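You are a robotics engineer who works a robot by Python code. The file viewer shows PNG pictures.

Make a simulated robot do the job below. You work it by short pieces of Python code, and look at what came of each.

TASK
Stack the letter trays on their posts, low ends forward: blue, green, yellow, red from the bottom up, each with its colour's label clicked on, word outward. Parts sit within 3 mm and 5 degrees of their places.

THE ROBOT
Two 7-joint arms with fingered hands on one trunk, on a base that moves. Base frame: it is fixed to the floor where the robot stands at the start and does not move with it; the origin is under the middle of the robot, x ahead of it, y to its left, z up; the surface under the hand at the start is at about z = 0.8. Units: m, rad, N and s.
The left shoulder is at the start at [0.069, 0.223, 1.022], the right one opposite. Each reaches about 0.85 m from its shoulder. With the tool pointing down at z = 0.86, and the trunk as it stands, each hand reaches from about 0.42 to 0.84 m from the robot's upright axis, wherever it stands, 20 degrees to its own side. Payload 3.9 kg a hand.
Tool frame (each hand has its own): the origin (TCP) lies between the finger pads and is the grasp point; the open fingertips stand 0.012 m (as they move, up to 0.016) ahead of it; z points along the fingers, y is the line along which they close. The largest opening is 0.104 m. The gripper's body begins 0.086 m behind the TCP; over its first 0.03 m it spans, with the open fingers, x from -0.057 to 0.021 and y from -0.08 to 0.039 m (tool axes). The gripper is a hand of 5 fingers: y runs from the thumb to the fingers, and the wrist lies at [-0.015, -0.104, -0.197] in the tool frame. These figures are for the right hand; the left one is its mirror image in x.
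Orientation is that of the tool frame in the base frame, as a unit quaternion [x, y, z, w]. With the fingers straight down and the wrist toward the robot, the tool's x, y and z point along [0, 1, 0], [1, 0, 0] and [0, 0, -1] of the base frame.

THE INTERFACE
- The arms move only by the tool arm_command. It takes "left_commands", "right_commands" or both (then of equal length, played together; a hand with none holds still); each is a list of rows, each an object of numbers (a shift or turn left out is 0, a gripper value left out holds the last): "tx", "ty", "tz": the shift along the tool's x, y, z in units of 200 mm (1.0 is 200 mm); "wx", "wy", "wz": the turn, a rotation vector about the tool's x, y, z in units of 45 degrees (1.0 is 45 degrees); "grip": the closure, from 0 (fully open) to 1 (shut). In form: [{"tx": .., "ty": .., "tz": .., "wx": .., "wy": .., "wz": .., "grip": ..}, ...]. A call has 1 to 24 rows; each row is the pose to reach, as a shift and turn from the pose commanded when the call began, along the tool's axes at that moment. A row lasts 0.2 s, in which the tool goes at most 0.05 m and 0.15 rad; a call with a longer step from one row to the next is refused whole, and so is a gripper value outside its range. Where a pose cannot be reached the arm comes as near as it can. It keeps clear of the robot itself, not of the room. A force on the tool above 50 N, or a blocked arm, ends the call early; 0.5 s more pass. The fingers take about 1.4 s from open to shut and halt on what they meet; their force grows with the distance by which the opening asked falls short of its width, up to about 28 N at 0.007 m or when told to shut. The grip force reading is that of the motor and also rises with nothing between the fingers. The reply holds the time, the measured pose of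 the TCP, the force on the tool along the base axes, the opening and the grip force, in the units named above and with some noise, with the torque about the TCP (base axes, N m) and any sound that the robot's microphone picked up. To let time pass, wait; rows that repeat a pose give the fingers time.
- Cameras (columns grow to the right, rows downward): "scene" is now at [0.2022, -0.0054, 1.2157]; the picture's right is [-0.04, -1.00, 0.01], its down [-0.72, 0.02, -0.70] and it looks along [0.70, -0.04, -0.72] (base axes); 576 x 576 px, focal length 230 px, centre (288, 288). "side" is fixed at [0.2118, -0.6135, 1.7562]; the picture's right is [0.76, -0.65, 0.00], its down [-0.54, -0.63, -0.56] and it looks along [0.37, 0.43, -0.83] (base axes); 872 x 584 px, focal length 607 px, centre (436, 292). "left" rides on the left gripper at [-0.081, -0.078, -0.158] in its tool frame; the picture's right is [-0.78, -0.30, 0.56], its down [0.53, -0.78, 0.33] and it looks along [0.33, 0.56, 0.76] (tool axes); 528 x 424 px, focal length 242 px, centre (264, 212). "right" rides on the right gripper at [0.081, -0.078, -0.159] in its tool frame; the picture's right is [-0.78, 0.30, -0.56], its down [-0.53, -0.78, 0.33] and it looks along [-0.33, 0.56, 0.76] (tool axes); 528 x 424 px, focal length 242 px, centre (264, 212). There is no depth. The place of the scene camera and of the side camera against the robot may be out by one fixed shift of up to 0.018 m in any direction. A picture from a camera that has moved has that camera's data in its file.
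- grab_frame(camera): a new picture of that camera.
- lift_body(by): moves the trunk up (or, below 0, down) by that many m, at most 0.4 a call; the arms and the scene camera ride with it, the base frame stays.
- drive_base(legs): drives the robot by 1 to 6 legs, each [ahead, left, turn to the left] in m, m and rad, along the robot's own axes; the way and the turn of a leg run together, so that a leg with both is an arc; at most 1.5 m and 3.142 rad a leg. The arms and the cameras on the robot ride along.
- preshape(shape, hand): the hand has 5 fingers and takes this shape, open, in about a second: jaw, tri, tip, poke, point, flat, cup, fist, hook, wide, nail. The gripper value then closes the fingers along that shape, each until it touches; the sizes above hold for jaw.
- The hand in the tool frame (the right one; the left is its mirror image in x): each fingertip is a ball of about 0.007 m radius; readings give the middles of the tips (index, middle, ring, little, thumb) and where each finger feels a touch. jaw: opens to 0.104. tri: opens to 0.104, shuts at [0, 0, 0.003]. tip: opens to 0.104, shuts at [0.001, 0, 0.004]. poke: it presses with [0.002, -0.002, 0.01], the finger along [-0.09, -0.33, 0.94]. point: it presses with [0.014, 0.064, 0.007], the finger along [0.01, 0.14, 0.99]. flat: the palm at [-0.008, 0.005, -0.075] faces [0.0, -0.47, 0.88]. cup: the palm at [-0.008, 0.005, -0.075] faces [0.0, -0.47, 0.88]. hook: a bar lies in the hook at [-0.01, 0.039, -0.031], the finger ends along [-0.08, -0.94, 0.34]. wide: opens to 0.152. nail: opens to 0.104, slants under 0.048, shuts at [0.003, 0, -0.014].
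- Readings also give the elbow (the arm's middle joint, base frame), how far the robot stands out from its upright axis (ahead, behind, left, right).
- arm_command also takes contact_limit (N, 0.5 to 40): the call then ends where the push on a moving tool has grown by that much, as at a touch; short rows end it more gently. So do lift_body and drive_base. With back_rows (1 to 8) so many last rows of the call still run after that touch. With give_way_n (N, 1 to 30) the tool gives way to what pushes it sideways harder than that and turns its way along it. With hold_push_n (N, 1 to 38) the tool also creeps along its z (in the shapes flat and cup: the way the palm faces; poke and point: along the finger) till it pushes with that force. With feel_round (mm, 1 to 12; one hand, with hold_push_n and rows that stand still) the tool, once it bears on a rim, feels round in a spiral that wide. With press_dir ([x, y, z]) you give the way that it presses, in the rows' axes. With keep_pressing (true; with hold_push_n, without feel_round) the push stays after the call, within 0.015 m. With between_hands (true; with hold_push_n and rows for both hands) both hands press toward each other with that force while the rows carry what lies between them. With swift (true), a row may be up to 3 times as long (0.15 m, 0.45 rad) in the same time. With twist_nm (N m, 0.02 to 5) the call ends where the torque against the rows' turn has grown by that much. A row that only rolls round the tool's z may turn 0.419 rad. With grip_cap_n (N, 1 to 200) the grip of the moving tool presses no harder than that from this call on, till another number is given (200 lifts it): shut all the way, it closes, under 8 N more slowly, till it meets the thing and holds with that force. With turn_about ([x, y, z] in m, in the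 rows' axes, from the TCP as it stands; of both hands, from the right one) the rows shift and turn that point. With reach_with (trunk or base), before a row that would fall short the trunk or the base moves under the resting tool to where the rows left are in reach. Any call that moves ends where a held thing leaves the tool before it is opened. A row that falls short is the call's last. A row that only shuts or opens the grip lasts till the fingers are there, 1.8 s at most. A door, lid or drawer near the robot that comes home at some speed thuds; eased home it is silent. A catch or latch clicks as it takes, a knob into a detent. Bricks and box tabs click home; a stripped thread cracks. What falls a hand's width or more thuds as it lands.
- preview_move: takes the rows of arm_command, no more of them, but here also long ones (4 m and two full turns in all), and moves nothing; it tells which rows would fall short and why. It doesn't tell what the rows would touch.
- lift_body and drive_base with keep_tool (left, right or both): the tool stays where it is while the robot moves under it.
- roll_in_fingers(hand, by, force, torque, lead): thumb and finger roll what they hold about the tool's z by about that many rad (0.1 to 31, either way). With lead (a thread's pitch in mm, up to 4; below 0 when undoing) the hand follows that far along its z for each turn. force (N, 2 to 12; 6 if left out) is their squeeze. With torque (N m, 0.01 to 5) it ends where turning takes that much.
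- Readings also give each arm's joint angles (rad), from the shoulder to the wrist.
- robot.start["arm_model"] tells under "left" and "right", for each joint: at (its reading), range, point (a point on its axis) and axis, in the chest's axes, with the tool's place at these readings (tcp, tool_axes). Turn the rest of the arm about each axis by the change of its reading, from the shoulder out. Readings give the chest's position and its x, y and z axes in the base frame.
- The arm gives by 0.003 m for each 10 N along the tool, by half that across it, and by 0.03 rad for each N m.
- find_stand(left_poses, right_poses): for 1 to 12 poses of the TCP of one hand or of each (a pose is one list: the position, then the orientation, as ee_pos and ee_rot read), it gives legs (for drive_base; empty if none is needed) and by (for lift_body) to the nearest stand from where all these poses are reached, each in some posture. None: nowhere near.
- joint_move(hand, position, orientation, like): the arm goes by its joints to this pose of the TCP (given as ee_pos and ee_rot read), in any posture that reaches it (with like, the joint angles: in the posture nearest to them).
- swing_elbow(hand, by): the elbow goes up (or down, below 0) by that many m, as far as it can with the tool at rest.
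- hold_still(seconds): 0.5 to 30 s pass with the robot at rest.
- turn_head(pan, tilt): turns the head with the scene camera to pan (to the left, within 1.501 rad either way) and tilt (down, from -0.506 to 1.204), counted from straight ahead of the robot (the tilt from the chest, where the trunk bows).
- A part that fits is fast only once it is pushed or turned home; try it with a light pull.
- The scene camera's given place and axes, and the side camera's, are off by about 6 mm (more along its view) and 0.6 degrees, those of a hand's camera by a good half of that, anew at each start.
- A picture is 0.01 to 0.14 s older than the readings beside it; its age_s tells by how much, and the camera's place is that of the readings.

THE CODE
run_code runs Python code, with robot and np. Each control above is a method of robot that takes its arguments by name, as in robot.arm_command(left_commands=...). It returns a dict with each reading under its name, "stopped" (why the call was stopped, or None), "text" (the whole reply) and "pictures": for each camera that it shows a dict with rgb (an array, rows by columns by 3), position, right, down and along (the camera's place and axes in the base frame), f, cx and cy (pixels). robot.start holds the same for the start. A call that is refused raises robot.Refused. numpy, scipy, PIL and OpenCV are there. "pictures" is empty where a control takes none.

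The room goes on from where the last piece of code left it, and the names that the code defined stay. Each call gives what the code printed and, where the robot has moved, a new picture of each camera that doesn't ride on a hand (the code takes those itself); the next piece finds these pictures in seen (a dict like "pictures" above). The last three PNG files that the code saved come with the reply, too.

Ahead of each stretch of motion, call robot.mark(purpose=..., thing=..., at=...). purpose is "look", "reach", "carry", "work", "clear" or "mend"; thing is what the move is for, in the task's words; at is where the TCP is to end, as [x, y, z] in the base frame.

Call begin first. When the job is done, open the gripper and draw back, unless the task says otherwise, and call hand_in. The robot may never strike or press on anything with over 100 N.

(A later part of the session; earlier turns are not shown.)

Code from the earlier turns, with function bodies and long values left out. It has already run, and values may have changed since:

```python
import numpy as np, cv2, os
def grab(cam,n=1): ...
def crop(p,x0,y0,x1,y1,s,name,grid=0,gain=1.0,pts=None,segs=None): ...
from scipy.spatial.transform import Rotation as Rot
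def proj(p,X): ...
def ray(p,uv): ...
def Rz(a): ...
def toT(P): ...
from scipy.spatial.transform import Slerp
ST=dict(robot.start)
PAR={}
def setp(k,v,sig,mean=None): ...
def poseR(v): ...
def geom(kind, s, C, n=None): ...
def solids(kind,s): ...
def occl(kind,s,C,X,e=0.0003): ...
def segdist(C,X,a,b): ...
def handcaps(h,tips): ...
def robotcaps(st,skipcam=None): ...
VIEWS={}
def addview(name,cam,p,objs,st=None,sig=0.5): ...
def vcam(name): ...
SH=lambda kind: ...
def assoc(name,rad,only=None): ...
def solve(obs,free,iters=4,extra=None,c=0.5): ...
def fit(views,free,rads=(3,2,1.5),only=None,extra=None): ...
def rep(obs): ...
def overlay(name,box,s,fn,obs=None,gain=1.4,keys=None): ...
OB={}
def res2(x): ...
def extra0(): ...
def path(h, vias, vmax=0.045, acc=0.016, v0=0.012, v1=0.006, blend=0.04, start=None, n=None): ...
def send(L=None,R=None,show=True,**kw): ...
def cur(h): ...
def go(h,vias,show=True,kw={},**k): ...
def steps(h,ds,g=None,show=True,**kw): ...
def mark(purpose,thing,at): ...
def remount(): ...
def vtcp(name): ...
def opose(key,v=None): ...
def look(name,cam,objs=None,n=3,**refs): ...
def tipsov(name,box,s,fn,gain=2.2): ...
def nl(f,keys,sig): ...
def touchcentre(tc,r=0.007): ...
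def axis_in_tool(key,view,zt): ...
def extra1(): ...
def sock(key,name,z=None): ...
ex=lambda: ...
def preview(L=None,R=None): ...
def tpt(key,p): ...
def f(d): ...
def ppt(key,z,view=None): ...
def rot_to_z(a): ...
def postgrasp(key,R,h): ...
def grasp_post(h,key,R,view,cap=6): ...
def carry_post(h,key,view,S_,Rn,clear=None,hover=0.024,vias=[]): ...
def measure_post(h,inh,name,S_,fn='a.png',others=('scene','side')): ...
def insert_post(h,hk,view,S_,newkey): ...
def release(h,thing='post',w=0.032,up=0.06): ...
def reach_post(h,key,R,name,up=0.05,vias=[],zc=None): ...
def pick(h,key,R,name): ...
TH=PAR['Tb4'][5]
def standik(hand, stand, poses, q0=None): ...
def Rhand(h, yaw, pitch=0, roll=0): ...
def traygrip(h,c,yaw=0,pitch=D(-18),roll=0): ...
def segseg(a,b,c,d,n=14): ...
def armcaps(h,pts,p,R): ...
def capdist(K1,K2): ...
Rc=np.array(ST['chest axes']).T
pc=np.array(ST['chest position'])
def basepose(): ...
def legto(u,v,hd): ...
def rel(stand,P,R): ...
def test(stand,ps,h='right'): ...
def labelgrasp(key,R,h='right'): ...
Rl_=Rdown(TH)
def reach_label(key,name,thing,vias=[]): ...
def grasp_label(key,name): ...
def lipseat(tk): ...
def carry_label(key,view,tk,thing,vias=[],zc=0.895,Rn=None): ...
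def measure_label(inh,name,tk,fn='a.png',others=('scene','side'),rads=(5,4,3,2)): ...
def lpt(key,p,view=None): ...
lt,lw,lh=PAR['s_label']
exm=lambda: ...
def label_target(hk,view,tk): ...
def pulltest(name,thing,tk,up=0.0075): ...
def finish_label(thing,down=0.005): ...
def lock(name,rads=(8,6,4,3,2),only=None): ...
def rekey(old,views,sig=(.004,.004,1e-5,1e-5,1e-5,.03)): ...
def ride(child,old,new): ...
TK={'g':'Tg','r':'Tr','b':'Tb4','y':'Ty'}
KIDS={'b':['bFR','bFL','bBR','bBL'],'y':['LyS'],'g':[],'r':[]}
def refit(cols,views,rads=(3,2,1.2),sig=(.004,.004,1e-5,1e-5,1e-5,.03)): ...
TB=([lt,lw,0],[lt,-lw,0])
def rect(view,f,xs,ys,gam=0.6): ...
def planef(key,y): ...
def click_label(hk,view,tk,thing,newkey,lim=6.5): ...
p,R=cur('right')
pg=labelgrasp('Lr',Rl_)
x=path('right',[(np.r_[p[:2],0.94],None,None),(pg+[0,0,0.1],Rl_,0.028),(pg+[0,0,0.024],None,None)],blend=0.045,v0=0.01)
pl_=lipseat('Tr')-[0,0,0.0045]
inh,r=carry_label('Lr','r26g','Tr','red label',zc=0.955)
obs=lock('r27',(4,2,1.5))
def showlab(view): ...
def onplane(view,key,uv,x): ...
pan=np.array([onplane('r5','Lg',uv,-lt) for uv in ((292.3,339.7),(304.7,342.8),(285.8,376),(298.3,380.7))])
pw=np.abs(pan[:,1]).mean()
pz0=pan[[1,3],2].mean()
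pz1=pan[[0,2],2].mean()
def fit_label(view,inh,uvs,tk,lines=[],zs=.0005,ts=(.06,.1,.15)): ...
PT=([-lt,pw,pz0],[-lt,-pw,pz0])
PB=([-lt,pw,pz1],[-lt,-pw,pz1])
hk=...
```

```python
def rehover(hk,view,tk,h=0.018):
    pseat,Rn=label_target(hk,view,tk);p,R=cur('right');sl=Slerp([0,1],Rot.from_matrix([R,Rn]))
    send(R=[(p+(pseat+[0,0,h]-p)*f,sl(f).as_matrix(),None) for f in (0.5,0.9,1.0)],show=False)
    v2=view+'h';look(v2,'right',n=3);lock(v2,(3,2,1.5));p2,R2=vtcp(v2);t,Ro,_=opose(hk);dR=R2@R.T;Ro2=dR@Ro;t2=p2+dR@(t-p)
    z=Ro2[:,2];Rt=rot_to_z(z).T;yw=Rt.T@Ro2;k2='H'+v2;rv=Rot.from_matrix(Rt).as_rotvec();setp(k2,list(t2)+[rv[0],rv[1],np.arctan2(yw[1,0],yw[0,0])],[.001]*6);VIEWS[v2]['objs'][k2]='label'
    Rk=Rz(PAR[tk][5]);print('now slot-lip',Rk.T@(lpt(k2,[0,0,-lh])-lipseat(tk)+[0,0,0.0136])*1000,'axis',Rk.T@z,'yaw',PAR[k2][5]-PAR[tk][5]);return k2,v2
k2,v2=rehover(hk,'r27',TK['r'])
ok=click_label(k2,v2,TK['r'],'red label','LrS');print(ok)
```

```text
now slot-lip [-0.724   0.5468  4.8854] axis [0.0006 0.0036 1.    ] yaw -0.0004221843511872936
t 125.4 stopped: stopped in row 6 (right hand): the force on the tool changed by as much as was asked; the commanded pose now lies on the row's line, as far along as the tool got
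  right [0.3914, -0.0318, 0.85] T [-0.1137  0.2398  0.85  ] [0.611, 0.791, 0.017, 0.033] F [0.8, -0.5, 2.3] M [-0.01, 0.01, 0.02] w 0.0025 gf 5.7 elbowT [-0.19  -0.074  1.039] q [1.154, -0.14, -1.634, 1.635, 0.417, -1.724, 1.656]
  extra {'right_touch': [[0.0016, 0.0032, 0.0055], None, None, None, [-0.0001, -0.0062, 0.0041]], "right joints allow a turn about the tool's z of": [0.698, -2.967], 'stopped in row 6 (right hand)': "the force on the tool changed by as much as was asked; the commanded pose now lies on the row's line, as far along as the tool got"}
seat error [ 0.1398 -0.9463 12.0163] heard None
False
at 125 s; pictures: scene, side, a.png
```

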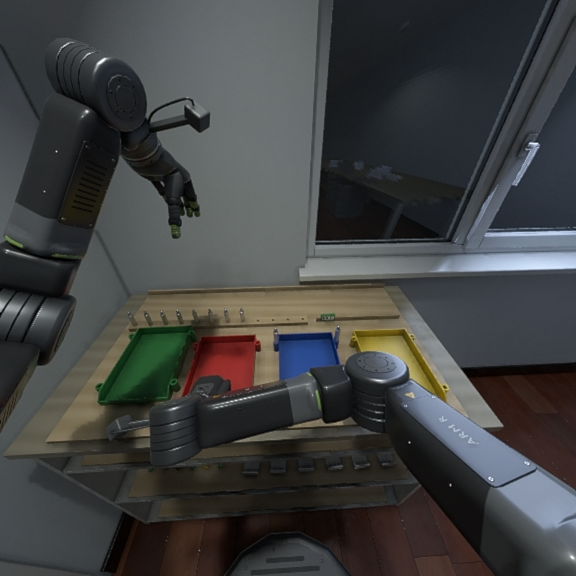

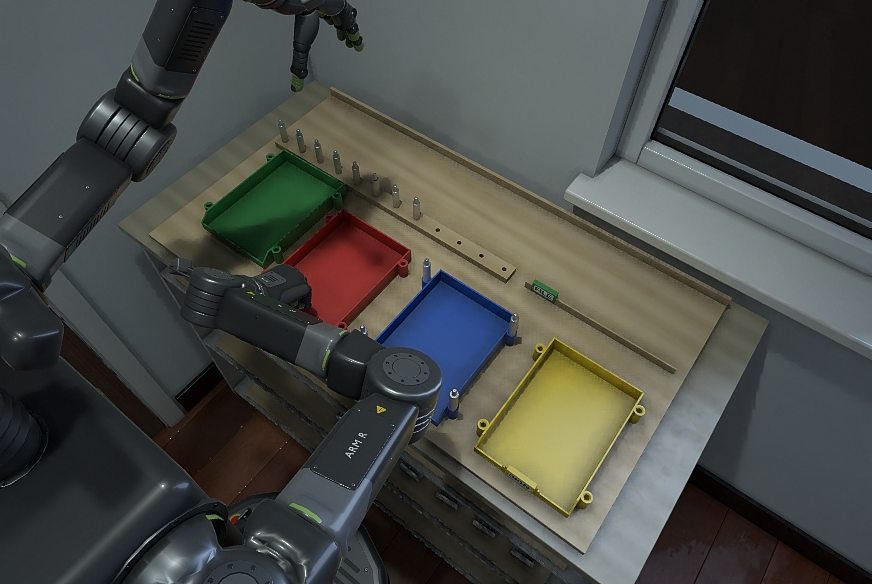

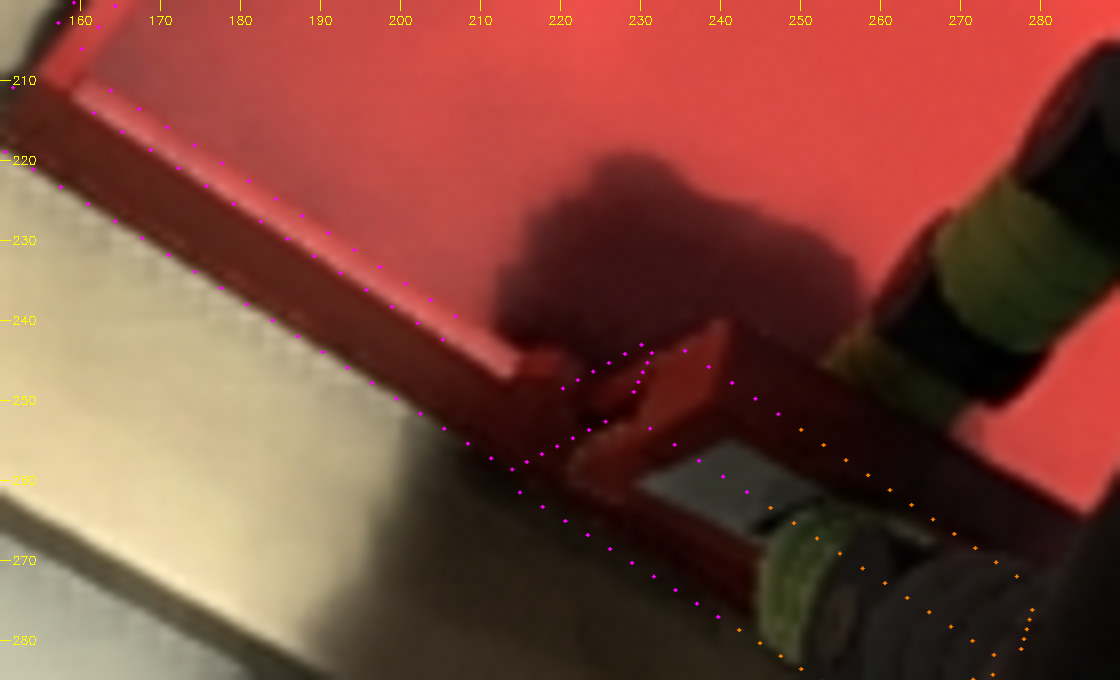

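```python
VIEWS['r27hi']['objs'].pop('LrS');VIEWS['r27hi']['p']['rgb']=grab('right',8)['rgb']
def showlab(view,fn='a.png',gam=0.5):
    q=dict(VIEWS[view]['p']);q['rgb']=255*(np.clip(q['rgb'],0,255)/255)**gam;crop(q,205,228,290,283,15,fn,10,1.3)
showlab('r27hi');showlab('r27h','b.png')
```

```text
at 125 s; pictures: a.png, b.png
```

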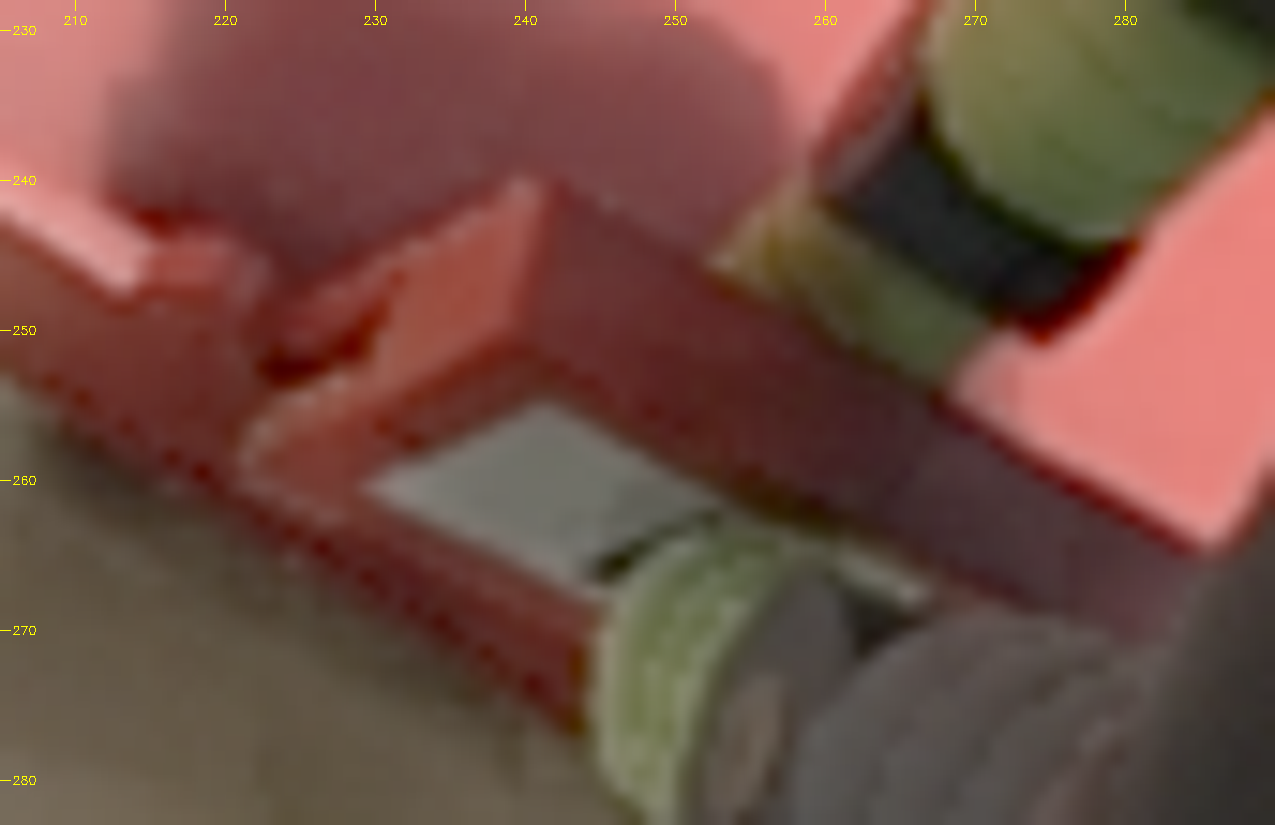

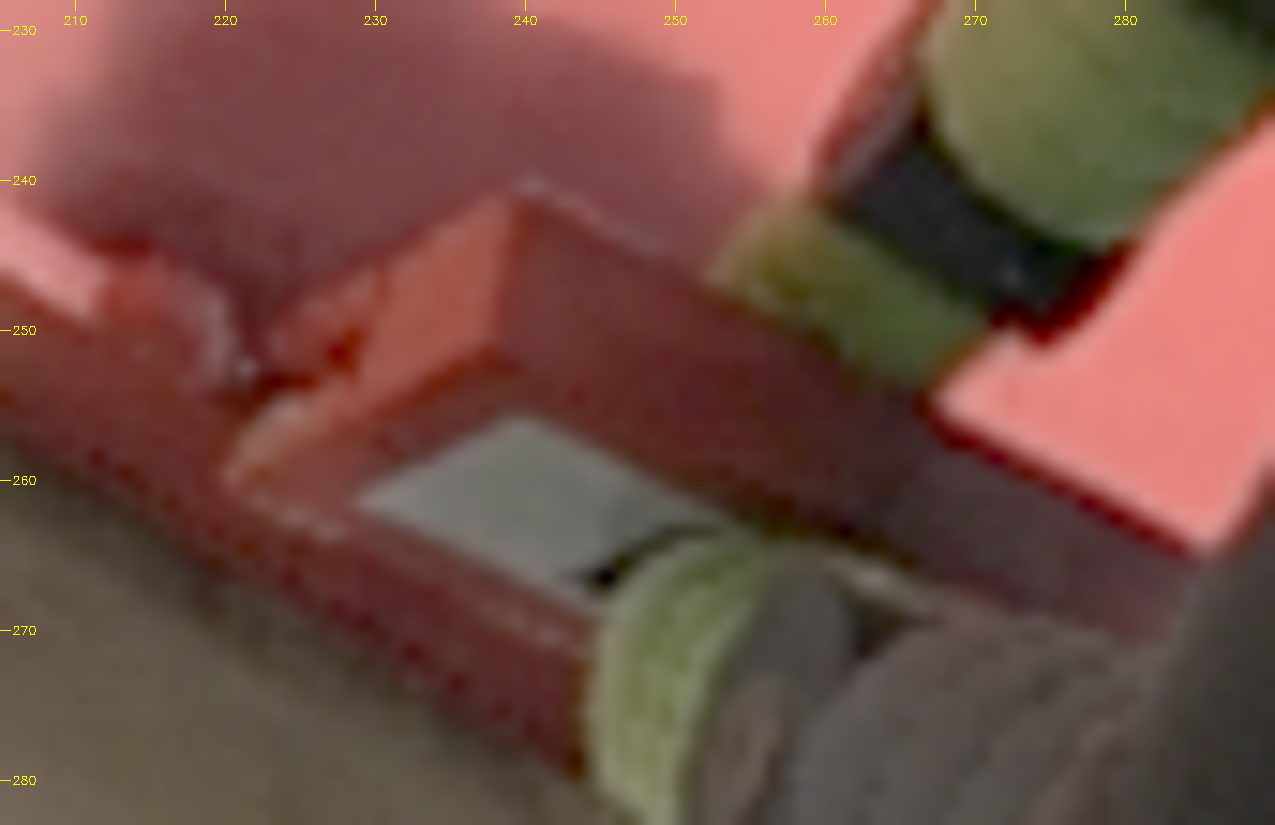

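```python
hk=fit_label('r27hi',inh,[(242.2,239.3),(239.3,250.3),(223,249.7),(220.8,258.8),(241.3,254.4),(229.3,260.3)],TK['r'],lines=[(*TB,(268,254.5)),(*TB,(284,264.0)),(*PT,(253,261.2)),(*PT,(266,267.2)),(*PB,(244.5,268))])
mark('mend','red label',lipseat(TK['r']))
k2,v2=rehover(hk,'r27hi',TK['r'],h=0.017)
VIEWS[v2]['p']['rgb']=grab('right',6)['rgb'];q=dict(VIEWS[v2]['p']);q['rgb']=255*(np.clip(q['rgb'],0,255)/255)**0.5
pp=[proj(vcam(v2),lpt(k2,a)) for a in ([lt,lw,0],[-lt,lw,0],[lt-.0005,lw,-lh],[-lt+.0005,lw,-lh],[-lt,pw,pz0],[-lt,pw,pz1],[lt,0,0],[lt,-.015,0])]
crop(q,205,228,290,283,15,'a.png',10,1.3,pts=pp);print(np.round(pp,1))
```

```text
[array([-0. ,  0.2]), array([-0.3, -0.1]), array([0.1, 0.4]), array([-0.7,  0.1]), array([0.3, 0. ]), array([ 0.5, -0.4])] [-0.1  0.1  0.4 -0.6  0.4]
slot-lip at 0.025 [-2.3125 23.7281 -0.4439]
slot-lip at 0 [ 0.2605 -1.0357 -1.1467]
slot-lip at -0.025 [  2.8335 -25.7995  -1.8496]
axis [ 0.0316 -0.0251  0.9992] yaw 0.10393844629373539 [0.3003 0.136  0.4405 6.2825 6.7226 5.957 ] in tool [-0.9466 -0.628   3.6   ]
now slot-lip [0.7725 0.1682 2.935 ] axis [-0.0062 -0.0002  1.    ] yaw -0.005333639831884646
[[242.2 239.5]
 [239.1 250.3]
 [223.2 250.1]
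 [220.2 258.9]
 [241.7 254.5]
 [229.8 259.9]
 [267.9 254.5]
 [282.  262.8]]
at 126 s; pictures: scene, side, a.png
```

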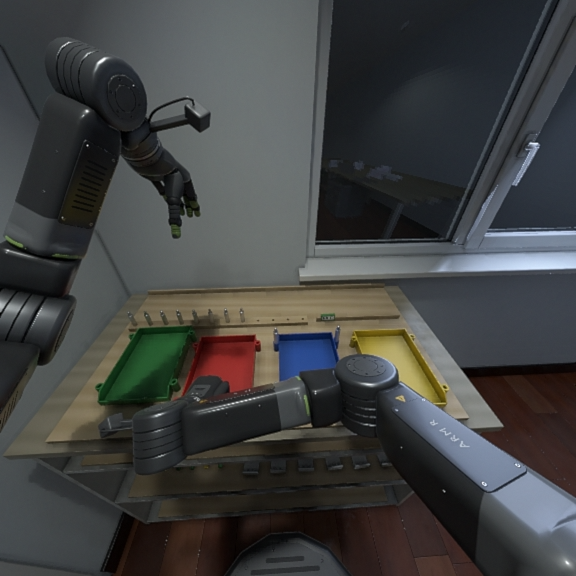

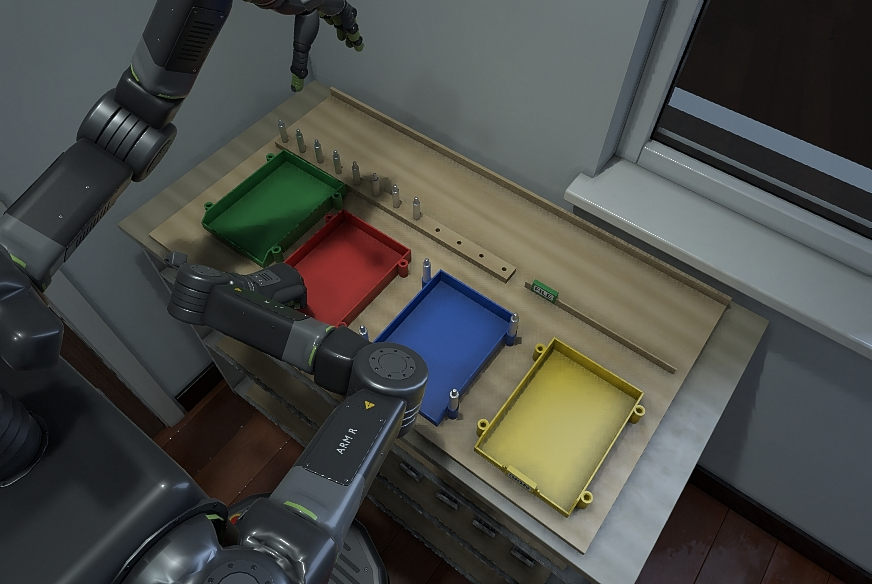

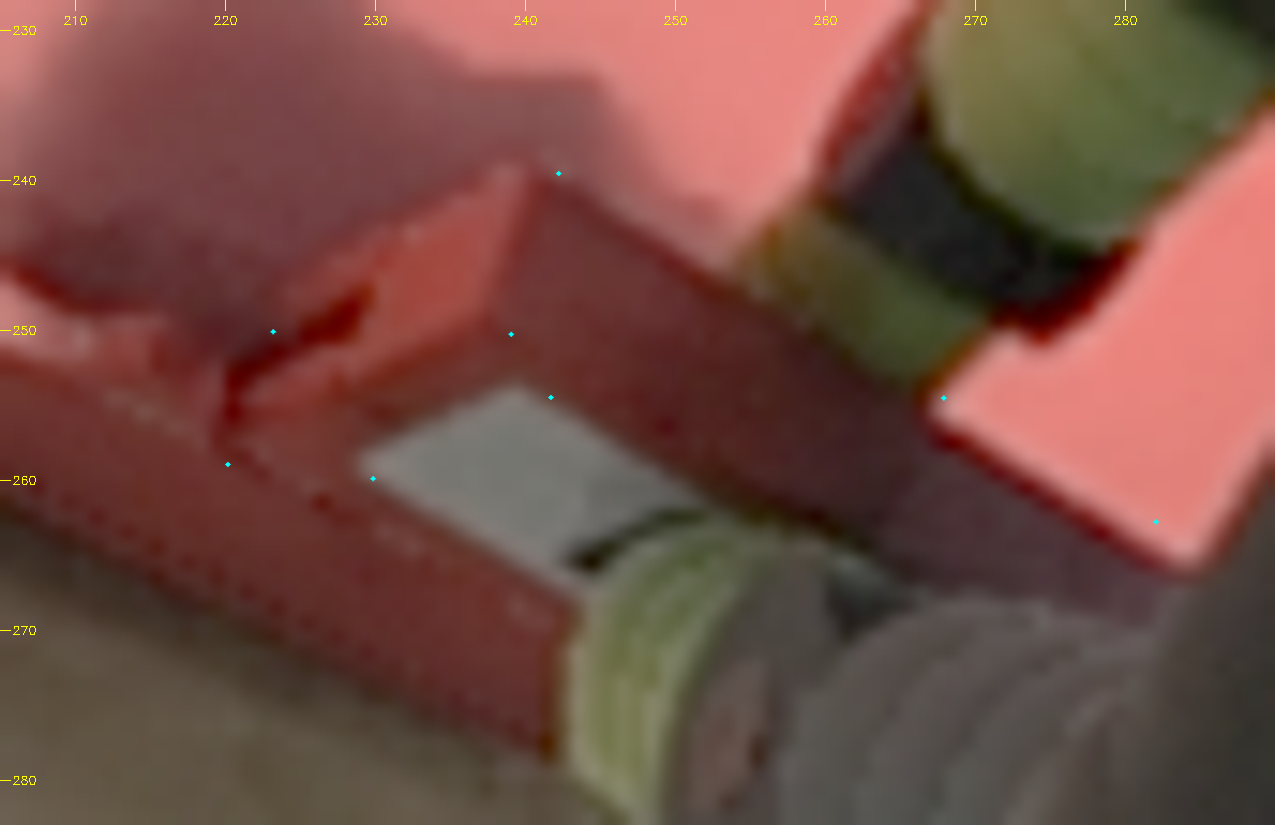

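```python
hk=fit_label(v2,inh,[(240.7,238.3),(237.2,249.2),(223.7,248.2),(220.4,256.7),(239.5,253.4),(228.8,258.8)],TK['r'],lines=[(*TB,(267,255.8)),(*TB,(282,265.6)),(*PT,(252,261.4)),(*PB,(243.5,267.9))])
PAR[hk][5]+=0.025
ok=click_label(hk,v2,TK['r'],'red label','LrS',lim=7);print(ok)
```

```text
[array([0.4, 0.4]), array([-0.4, -0.2]), array([0.1, 0.3]), array([-0.5,  0.2]), array([0.1, 0.1]), array([ 0.1, -0.4])] [ 0.  -0.1  0.1  0.4]
slot-lip at 0.025 [ 2.981  24.9003  1.7512]
slot-lip at 0 [0.7275 0.1109 2.6271]
slot-lip at -0.025 [ -1.5261 -24.6785   3.5029]
axis [-0.0518  0.04    0.9979] yaw -0.08968676351673385 [0.3257 0.1737 0.4436 6.3848 6.6199 6.29  ] in tool [-0.3188 -1.562   3.6   ]
t 129.0 stopped: stopped in row 9 (right hand): the force on the tool changed by as much as was asked; the commanded pose now lies on the row's line, as far along as the tool got
  right [0.3894, -0.0321, 0.8387] T [-0.1157  0.2399  0.8387] [0.627, 0.779, 0.012, 0.021] F [0.5, -0.6, 3.0] M [0.04, 0.0, -0.02] w 0.0012 gf 6.4 elbowT [-0.193 -0.076  1.03 ] q [1.117, -0.143, -1.621, 1.604, 0.403, -1.724, 1.674]
  extra {'right_touch': [[0.0021, 0.0033, 0.0053], None, None, None, [0.0007, -0.0059, 0.0033]], "right joints allow a turn about the tool's z of": [0.698, -2.967], 'heard': 'snap', 'stopped in row 9 (right hand)': "the force on the tool changed by as much as was asked; the commanded pose now lies on the row's line, as far along as the tool got"}
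seat error [-0.385  -0.3365 -0.3092] heard snap
pull force [0.64, -0.07, -1.6] None [0.3887, -0.0328, 0.844]
True
at 130 s; pictures: scene, side, a.png
```

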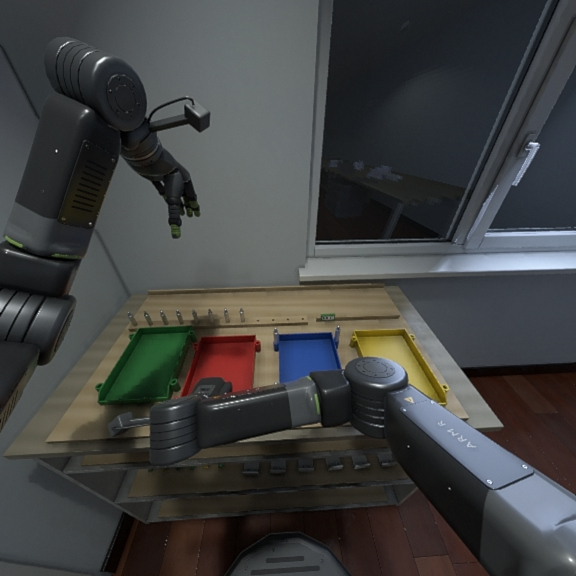

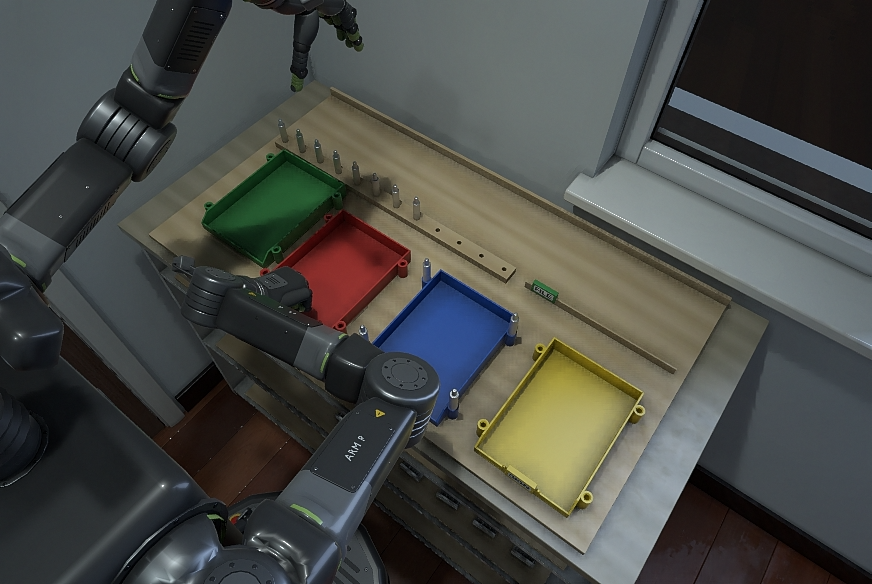

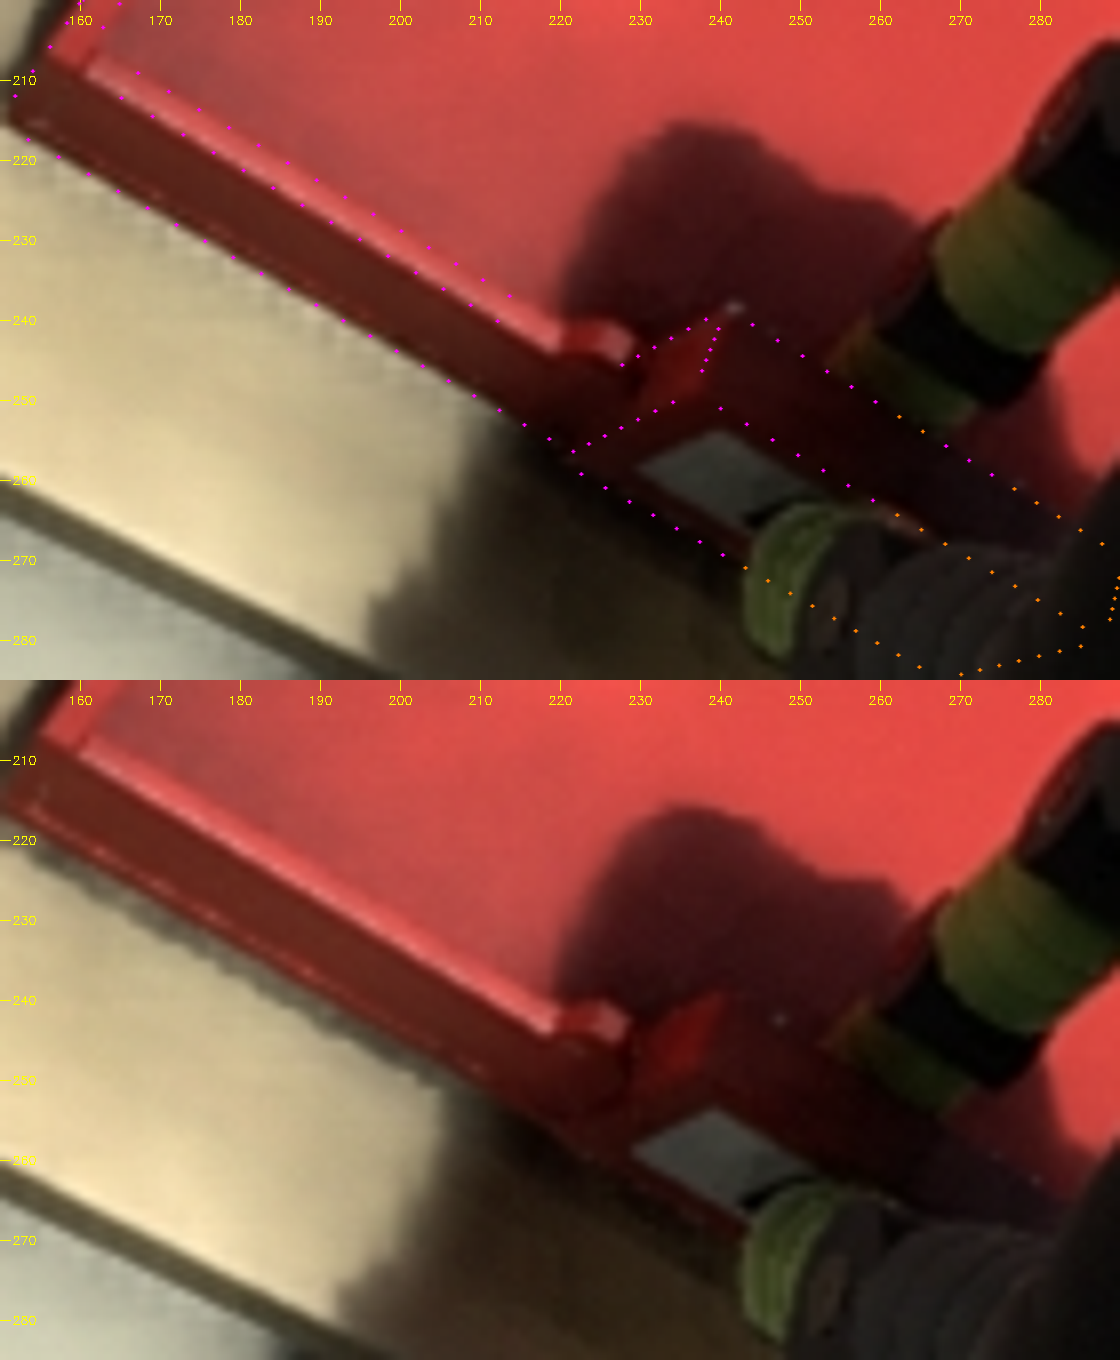

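```python
import inspect
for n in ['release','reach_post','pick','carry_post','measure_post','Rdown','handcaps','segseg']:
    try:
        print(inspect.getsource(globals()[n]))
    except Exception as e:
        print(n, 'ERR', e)
print({k:v for k,v in ST.items() if k not in ('pictures','text')})
print(pc,Rc)
```

```text
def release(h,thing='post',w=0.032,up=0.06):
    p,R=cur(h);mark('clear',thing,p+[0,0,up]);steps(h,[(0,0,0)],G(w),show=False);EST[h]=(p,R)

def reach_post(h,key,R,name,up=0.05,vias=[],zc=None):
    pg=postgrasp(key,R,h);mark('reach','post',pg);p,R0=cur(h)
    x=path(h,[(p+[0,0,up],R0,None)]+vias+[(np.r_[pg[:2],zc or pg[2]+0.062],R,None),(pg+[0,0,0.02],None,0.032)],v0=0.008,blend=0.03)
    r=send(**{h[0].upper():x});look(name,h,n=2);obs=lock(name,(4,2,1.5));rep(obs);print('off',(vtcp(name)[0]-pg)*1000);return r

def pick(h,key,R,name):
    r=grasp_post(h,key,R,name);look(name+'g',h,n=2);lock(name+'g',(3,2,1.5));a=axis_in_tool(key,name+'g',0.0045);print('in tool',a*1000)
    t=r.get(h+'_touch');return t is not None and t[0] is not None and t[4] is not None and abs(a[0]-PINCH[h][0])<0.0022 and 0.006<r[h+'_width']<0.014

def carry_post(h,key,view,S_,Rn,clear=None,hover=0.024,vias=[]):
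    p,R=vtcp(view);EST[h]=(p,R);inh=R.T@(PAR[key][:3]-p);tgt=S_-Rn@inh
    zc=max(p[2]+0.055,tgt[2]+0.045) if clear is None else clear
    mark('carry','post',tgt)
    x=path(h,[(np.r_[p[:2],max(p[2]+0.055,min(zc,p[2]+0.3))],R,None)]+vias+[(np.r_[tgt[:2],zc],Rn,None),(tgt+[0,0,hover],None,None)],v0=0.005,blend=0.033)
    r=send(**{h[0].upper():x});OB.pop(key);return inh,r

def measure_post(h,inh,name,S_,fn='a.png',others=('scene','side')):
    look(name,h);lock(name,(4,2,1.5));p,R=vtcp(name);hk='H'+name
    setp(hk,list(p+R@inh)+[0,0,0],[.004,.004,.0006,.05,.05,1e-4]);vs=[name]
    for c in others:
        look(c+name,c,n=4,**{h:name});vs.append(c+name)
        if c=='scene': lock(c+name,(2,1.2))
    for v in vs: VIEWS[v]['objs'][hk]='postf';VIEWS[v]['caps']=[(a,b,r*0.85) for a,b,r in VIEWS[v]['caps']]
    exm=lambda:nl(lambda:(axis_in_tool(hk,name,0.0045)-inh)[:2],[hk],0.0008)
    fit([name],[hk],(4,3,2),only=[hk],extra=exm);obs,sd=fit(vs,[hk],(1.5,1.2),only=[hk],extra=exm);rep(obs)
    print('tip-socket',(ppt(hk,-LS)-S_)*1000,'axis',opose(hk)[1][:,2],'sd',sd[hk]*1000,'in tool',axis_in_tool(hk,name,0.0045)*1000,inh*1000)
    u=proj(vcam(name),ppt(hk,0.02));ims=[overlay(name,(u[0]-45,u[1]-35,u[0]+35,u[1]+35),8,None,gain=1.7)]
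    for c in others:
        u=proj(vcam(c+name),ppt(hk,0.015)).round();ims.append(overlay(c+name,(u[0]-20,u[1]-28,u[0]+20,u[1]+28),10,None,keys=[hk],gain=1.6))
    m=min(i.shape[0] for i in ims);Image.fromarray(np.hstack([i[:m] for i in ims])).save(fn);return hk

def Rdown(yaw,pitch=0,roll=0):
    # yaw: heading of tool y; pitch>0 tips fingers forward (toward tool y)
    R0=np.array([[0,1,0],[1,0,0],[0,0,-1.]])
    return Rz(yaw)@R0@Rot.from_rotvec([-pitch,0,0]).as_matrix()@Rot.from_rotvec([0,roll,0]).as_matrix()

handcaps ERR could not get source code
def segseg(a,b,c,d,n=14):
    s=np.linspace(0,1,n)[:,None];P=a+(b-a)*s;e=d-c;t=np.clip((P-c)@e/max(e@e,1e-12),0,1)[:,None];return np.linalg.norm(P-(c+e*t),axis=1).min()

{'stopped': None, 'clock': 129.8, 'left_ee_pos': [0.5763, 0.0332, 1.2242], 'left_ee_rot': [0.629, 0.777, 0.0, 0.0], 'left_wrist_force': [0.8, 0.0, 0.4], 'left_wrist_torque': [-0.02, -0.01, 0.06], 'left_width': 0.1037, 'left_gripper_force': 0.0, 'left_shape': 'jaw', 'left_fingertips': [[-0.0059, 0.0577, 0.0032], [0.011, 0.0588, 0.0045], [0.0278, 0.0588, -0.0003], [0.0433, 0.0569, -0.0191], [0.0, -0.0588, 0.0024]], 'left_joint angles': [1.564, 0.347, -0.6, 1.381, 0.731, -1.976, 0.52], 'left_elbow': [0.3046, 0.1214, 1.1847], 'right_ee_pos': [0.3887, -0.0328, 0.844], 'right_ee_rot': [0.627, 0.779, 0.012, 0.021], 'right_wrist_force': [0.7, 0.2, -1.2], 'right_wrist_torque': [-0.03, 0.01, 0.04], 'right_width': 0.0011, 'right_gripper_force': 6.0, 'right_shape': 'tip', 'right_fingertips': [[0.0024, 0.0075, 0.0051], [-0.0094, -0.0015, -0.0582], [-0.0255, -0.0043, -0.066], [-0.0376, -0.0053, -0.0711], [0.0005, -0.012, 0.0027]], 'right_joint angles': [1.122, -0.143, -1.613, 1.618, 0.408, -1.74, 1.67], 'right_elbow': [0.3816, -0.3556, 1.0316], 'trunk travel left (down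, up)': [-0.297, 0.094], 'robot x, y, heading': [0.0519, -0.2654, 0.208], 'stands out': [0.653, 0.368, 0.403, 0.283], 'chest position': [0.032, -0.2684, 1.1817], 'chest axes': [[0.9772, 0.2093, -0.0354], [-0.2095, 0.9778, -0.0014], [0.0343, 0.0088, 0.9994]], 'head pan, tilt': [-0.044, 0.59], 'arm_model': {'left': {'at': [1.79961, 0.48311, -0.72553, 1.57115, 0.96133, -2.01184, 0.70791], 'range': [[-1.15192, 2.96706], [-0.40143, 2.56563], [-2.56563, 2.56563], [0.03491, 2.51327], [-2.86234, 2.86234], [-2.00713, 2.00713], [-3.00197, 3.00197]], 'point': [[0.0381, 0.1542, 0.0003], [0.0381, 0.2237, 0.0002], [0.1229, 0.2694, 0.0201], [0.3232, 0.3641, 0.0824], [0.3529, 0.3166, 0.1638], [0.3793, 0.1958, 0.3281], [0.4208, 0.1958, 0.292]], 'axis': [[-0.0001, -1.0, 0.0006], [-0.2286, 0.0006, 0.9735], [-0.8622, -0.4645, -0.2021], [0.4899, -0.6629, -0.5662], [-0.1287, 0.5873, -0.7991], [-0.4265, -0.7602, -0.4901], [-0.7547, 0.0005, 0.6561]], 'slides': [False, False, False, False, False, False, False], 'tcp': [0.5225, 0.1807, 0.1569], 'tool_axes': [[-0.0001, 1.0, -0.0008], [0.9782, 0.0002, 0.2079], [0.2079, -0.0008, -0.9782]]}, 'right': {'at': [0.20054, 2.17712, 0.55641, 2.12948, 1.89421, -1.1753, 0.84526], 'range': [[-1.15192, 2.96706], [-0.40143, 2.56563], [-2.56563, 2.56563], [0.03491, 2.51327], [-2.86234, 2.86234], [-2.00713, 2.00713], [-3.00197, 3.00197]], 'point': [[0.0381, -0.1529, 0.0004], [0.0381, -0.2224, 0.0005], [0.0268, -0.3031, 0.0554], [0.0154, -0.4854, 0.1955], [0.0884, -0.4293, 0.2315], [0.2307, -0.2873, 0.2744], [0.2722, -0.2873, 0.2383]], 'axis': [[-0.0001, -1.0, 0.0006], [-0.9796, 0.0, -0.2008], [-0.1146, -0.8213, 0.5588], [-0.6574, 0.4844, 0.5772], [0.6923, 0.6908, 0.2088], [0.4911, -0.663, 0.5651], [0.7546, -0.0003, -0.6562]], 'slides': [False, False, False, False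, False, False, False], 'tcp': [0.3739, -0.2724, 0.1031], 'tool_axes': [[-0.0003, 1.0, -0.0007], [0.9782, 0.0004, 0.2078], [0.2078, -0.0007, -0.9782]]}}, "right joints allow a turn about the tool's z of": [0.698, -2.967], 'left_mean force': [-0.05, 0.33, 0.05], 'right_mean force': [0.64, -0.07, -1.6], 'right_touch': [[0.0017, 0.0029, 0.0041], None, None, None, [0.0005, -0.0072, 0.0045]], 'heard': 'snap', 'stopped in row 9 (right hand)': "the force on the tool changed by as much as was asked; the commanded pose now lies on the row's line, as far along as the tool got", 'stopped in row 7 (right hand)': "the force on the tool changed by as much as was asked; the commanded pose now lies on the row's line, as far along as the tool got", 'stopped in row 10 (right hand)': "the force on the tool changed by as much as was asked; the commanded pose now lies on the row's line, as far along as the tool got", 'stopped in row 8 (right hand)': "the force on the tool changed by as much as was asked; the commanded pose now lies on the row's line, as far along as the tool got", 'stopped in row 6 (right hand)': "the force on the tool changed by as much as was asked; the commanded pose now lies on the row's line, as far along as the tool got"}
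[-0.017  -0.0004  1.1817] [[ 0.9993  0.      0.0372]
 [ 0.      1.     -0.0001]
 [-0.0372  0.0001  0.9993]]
at 130 s; pictures: none, as the robot has not moved
```

```python
finish_label('red label'); OB['LrS']='label'; KIDS['r'].append('LrS')
print(cur('right')[0], PAR['Lg'], toT(PAR['Lg'][:3]), labelgrasp('Lg',Rl_))
p,R=cur('right'); pg=labelgrasp('Lg',Rl_)
vias=[(np.r_[p[:2],0.945],R,None),(np.r_[pg[:2]+(p[:2]-pg[:2])*0.15,0.955],Rl_,None)]
x=path('right',vias+[(pg+[0,0,0.075],Rl_,0.028),(pg+[0,0,0.024],None,None)],blend=0.035,v0=0.01)
for a in x: print(toT(a[0]).round(3),a[0][2].round(3),a[2])
print(preview(R=[a[:2] for a in x[:24]])[:300])
```

```text
[ 0.3885 -0.0313  0.8387] [ 0.7694 -0.2861  0.8443  0.0002 -0.0081  0.2188] [ 0.2005 -0.0901  0.8443] [ 0.7705 -0.2866  0.8399]
[-0.116  0.241  0.852] 0.852 0.7495267525181929
[-0.116  0.241  0.875] 0.875 0.7487586018031339
[-0.116  0.241  0.906] 0.906 0.7476955531711372
[-0.107  0.231  0.94 ] 0.94 0.7463404281404102
[-0.078  0.201  0.946] 0.946 0.7448772299726943
[-0.049  0.17   0.948] 0.948 0.7434140318049784
[-0.019  0.139  0.949] 0.949 0.7419508336372626
[0.01  0.109 0.95 ] 0.95 0.7404876354695465
[0.04  0.078 0.951] 0.951 0.7390244373018307
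[0.069 0.047 0.952] 0.952 0.7375612391341148
[0.098 0.017 0.953] 0.953 0.7360980409663989
[ 0.128 -0.014  0.954] 0.954 0.734634842798683
[ 0.157 -0.044  0.949] 0.949 0.7331745704044343
[ 0.181 -0.069  0.933] 0.933 0.7318720827455064
[ 0.196 -0.085  0.912] 0.912 0.7308154976766812
[ 0.201 -0.09   0.89 ] 0.89 0.7307692307692307
[ 0.202 -0.091  0.873] 0.873 0.7307692307692307
[ 0.202 -0.091  0.864] 0.864 0.7307692307692307
every row is in reach
right fingertips at the last pose, as now bent (base frame): [[0.792, -0.282, 0.861], [0.77, -0.296, 0.914], [0.771, -0.312, 0.923], [0.772, -0.324, 0.928], [0.751, -0.291, 0.862]]
at 132 s; pictures: scene, side
```

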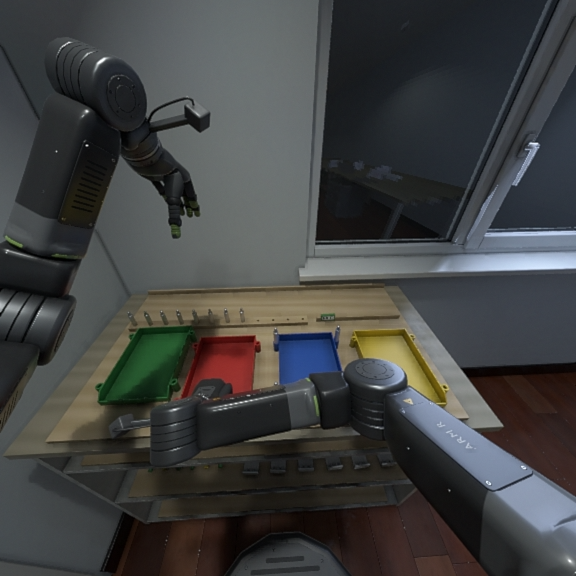

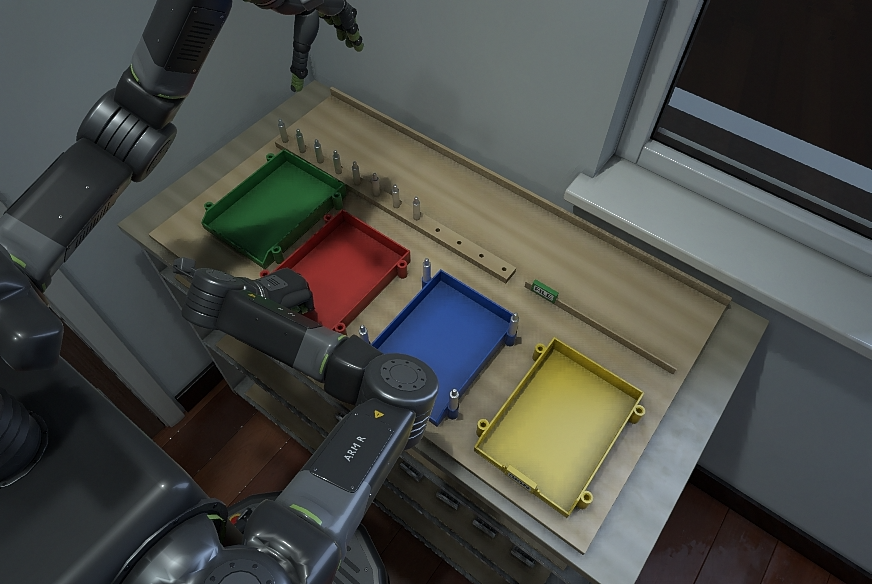

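```python
r=reach_label('Lg','r28','green label',vias)
tipsov('r28',(150,180,330,300),6,'a.png',gain=1.6);
```

```text
t 136.3 stopped: None
  right [0.7723, -0.2871, 0.8652] T [ 0.2031 -0.0917  0.8652] [0.625, 0.781, -0.001, -0.003] F [0.2, 0.8, -1.2] M [-0.03, 0.0, -0.02] w 0.0286 gf 0.1 elbowT [-0.176 -0.233  1.102] q [1.344, 0.351, -1.424, 0.866, 0.977, -0.906, 0.649]
  extra {"right joints allow a turn about the tool's z of": [0.873, -0.698]}
r28 194 med|r| 0.32; 
label moved [ 0.0532 -0.2442  0.0012  0.2699 -0.0158 -4.2607] off [ 1.0066  0.345  26.5202]
at 136 s; pictures: scene, side, a.png
```

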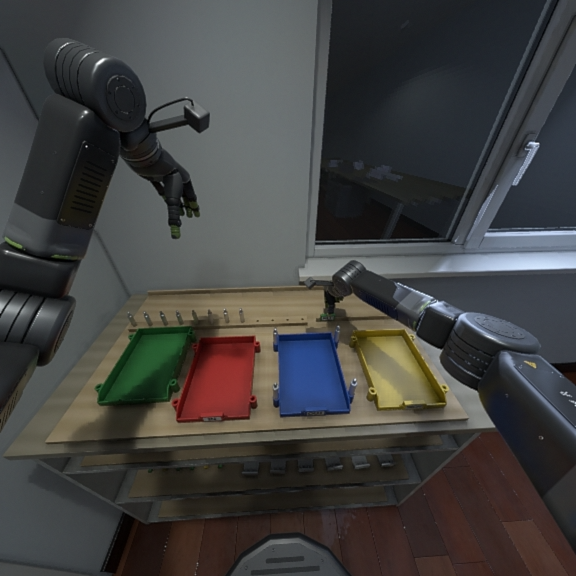

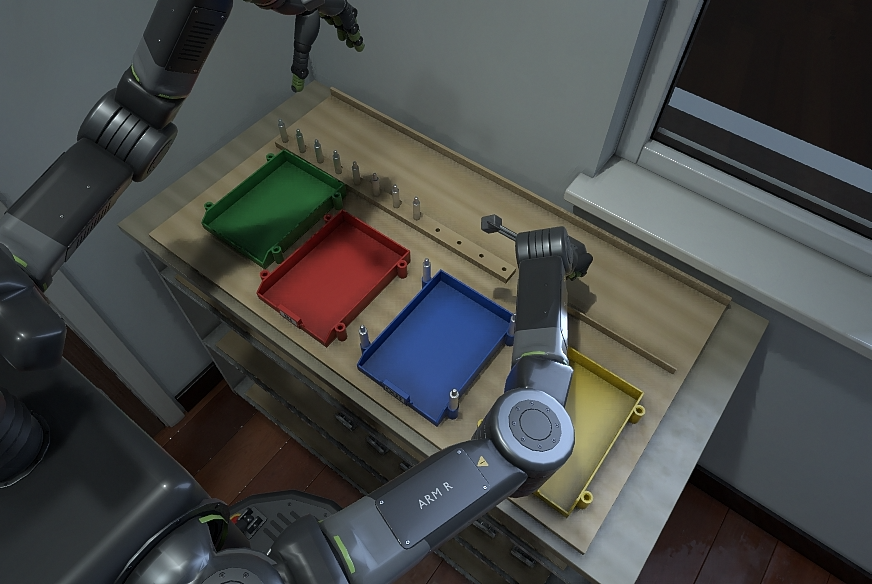

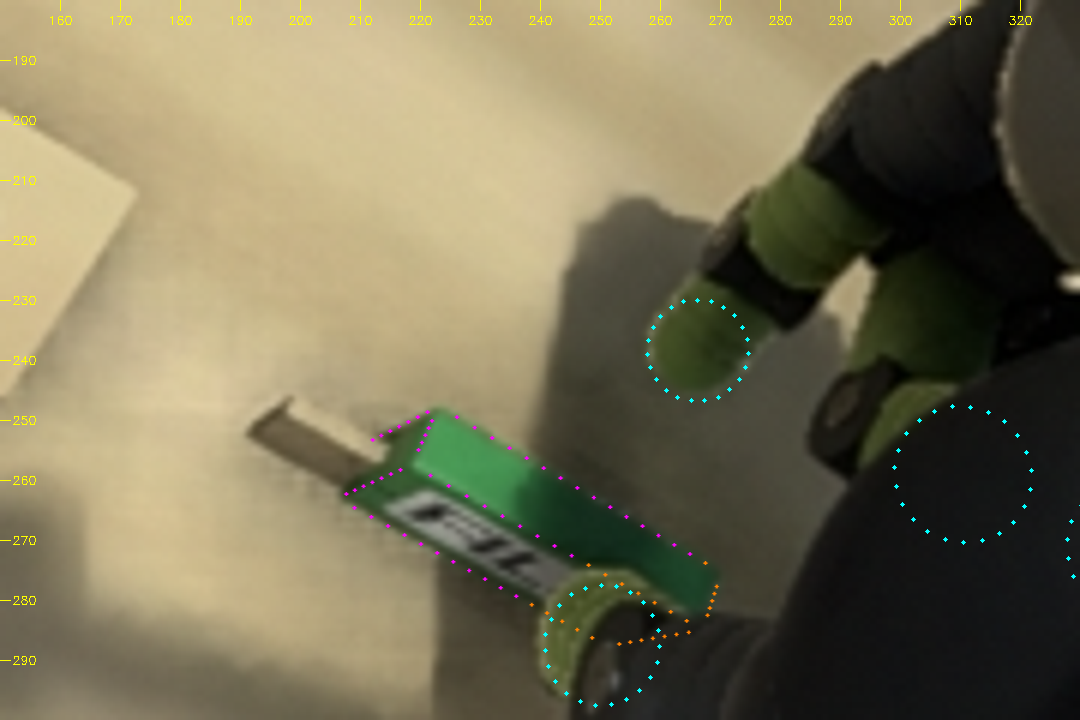

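```python
look('side28','side',n=4);look('scene28','scene',n=4);lock('scene28',(3,2,1.2),only=['Tg',TK['b'],TK['y']]+['P%d'%i for i in range(1,9)])
refit('r',['side28','scene28'])
r=grasp_label('Lg','r28')
tipsov('r28g',(170,200,310,290),8,'a.png',gain=1.6);
print({c:(toT(PAR[k][:3]).round(4),round(PAR[k][5]-TH,4)) for c,k in TK.items()})
```

```text
side28 1706 med|r| 0.14; scene28 1745 med|r| 0.28; 
r moved [-2.3  0.1 -0.  -0.  -0.  -2.6] sd [0.1 0.1 0.  0.  0.  0.8]
t 140.0 stopped: None
  right [0.7718, -0.2865, 0.8374] T [ 0.2028 -0.091   0.8374] [0.625, 0.78, -0.001, 0.003] F [-1.3, -0.7, 0.7] M [-0.03, -0.03, 0.01] w 0.0029 gf 6.1 elbowT [-0.175 -0.228  1.092] q [1.302, 0.328, -1.429, 0.822, 0.942, -0.855, 0.656]
  extra {'left_mean force': [-0.22, 0.04, 0.12], 'right_mean force': [0.12, -0.09, 0.26], 'right_touch': [[0.0013, 0.0014, 0.0038], None, None, None, [0.0001, -0.0069, 0.0024]], "right joints allow a turn about the tool's z of": [0.873, -0.524]}
[[0.0027, 0.0072, 0.0052], [-0.0077, -0.0039, -0.052], [-0.0254, -0.0069, -0.0601], [-0.0356, -0.0084, -0.0662], [0.0004, -0.0134, 0.0025]]
label in tool [ 0.9203 -1.6898 -6.0065]
{'g': (array([0.05  , 0.4504, 0.8142]), np.float64(0.0132)), 'r': (array([-0.0023,  0.2408,  0.8142]), np.float64(-0.0035)), 'b': (array([-0.0021, -0.0001,  0.8142]), np.float64(-0.0023)), 'y': (array([ 0.0006, -0.24  ,  0.8142]), np.float64(-0.0032))}
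at 140 s; pictures: scene, side, a.png
```

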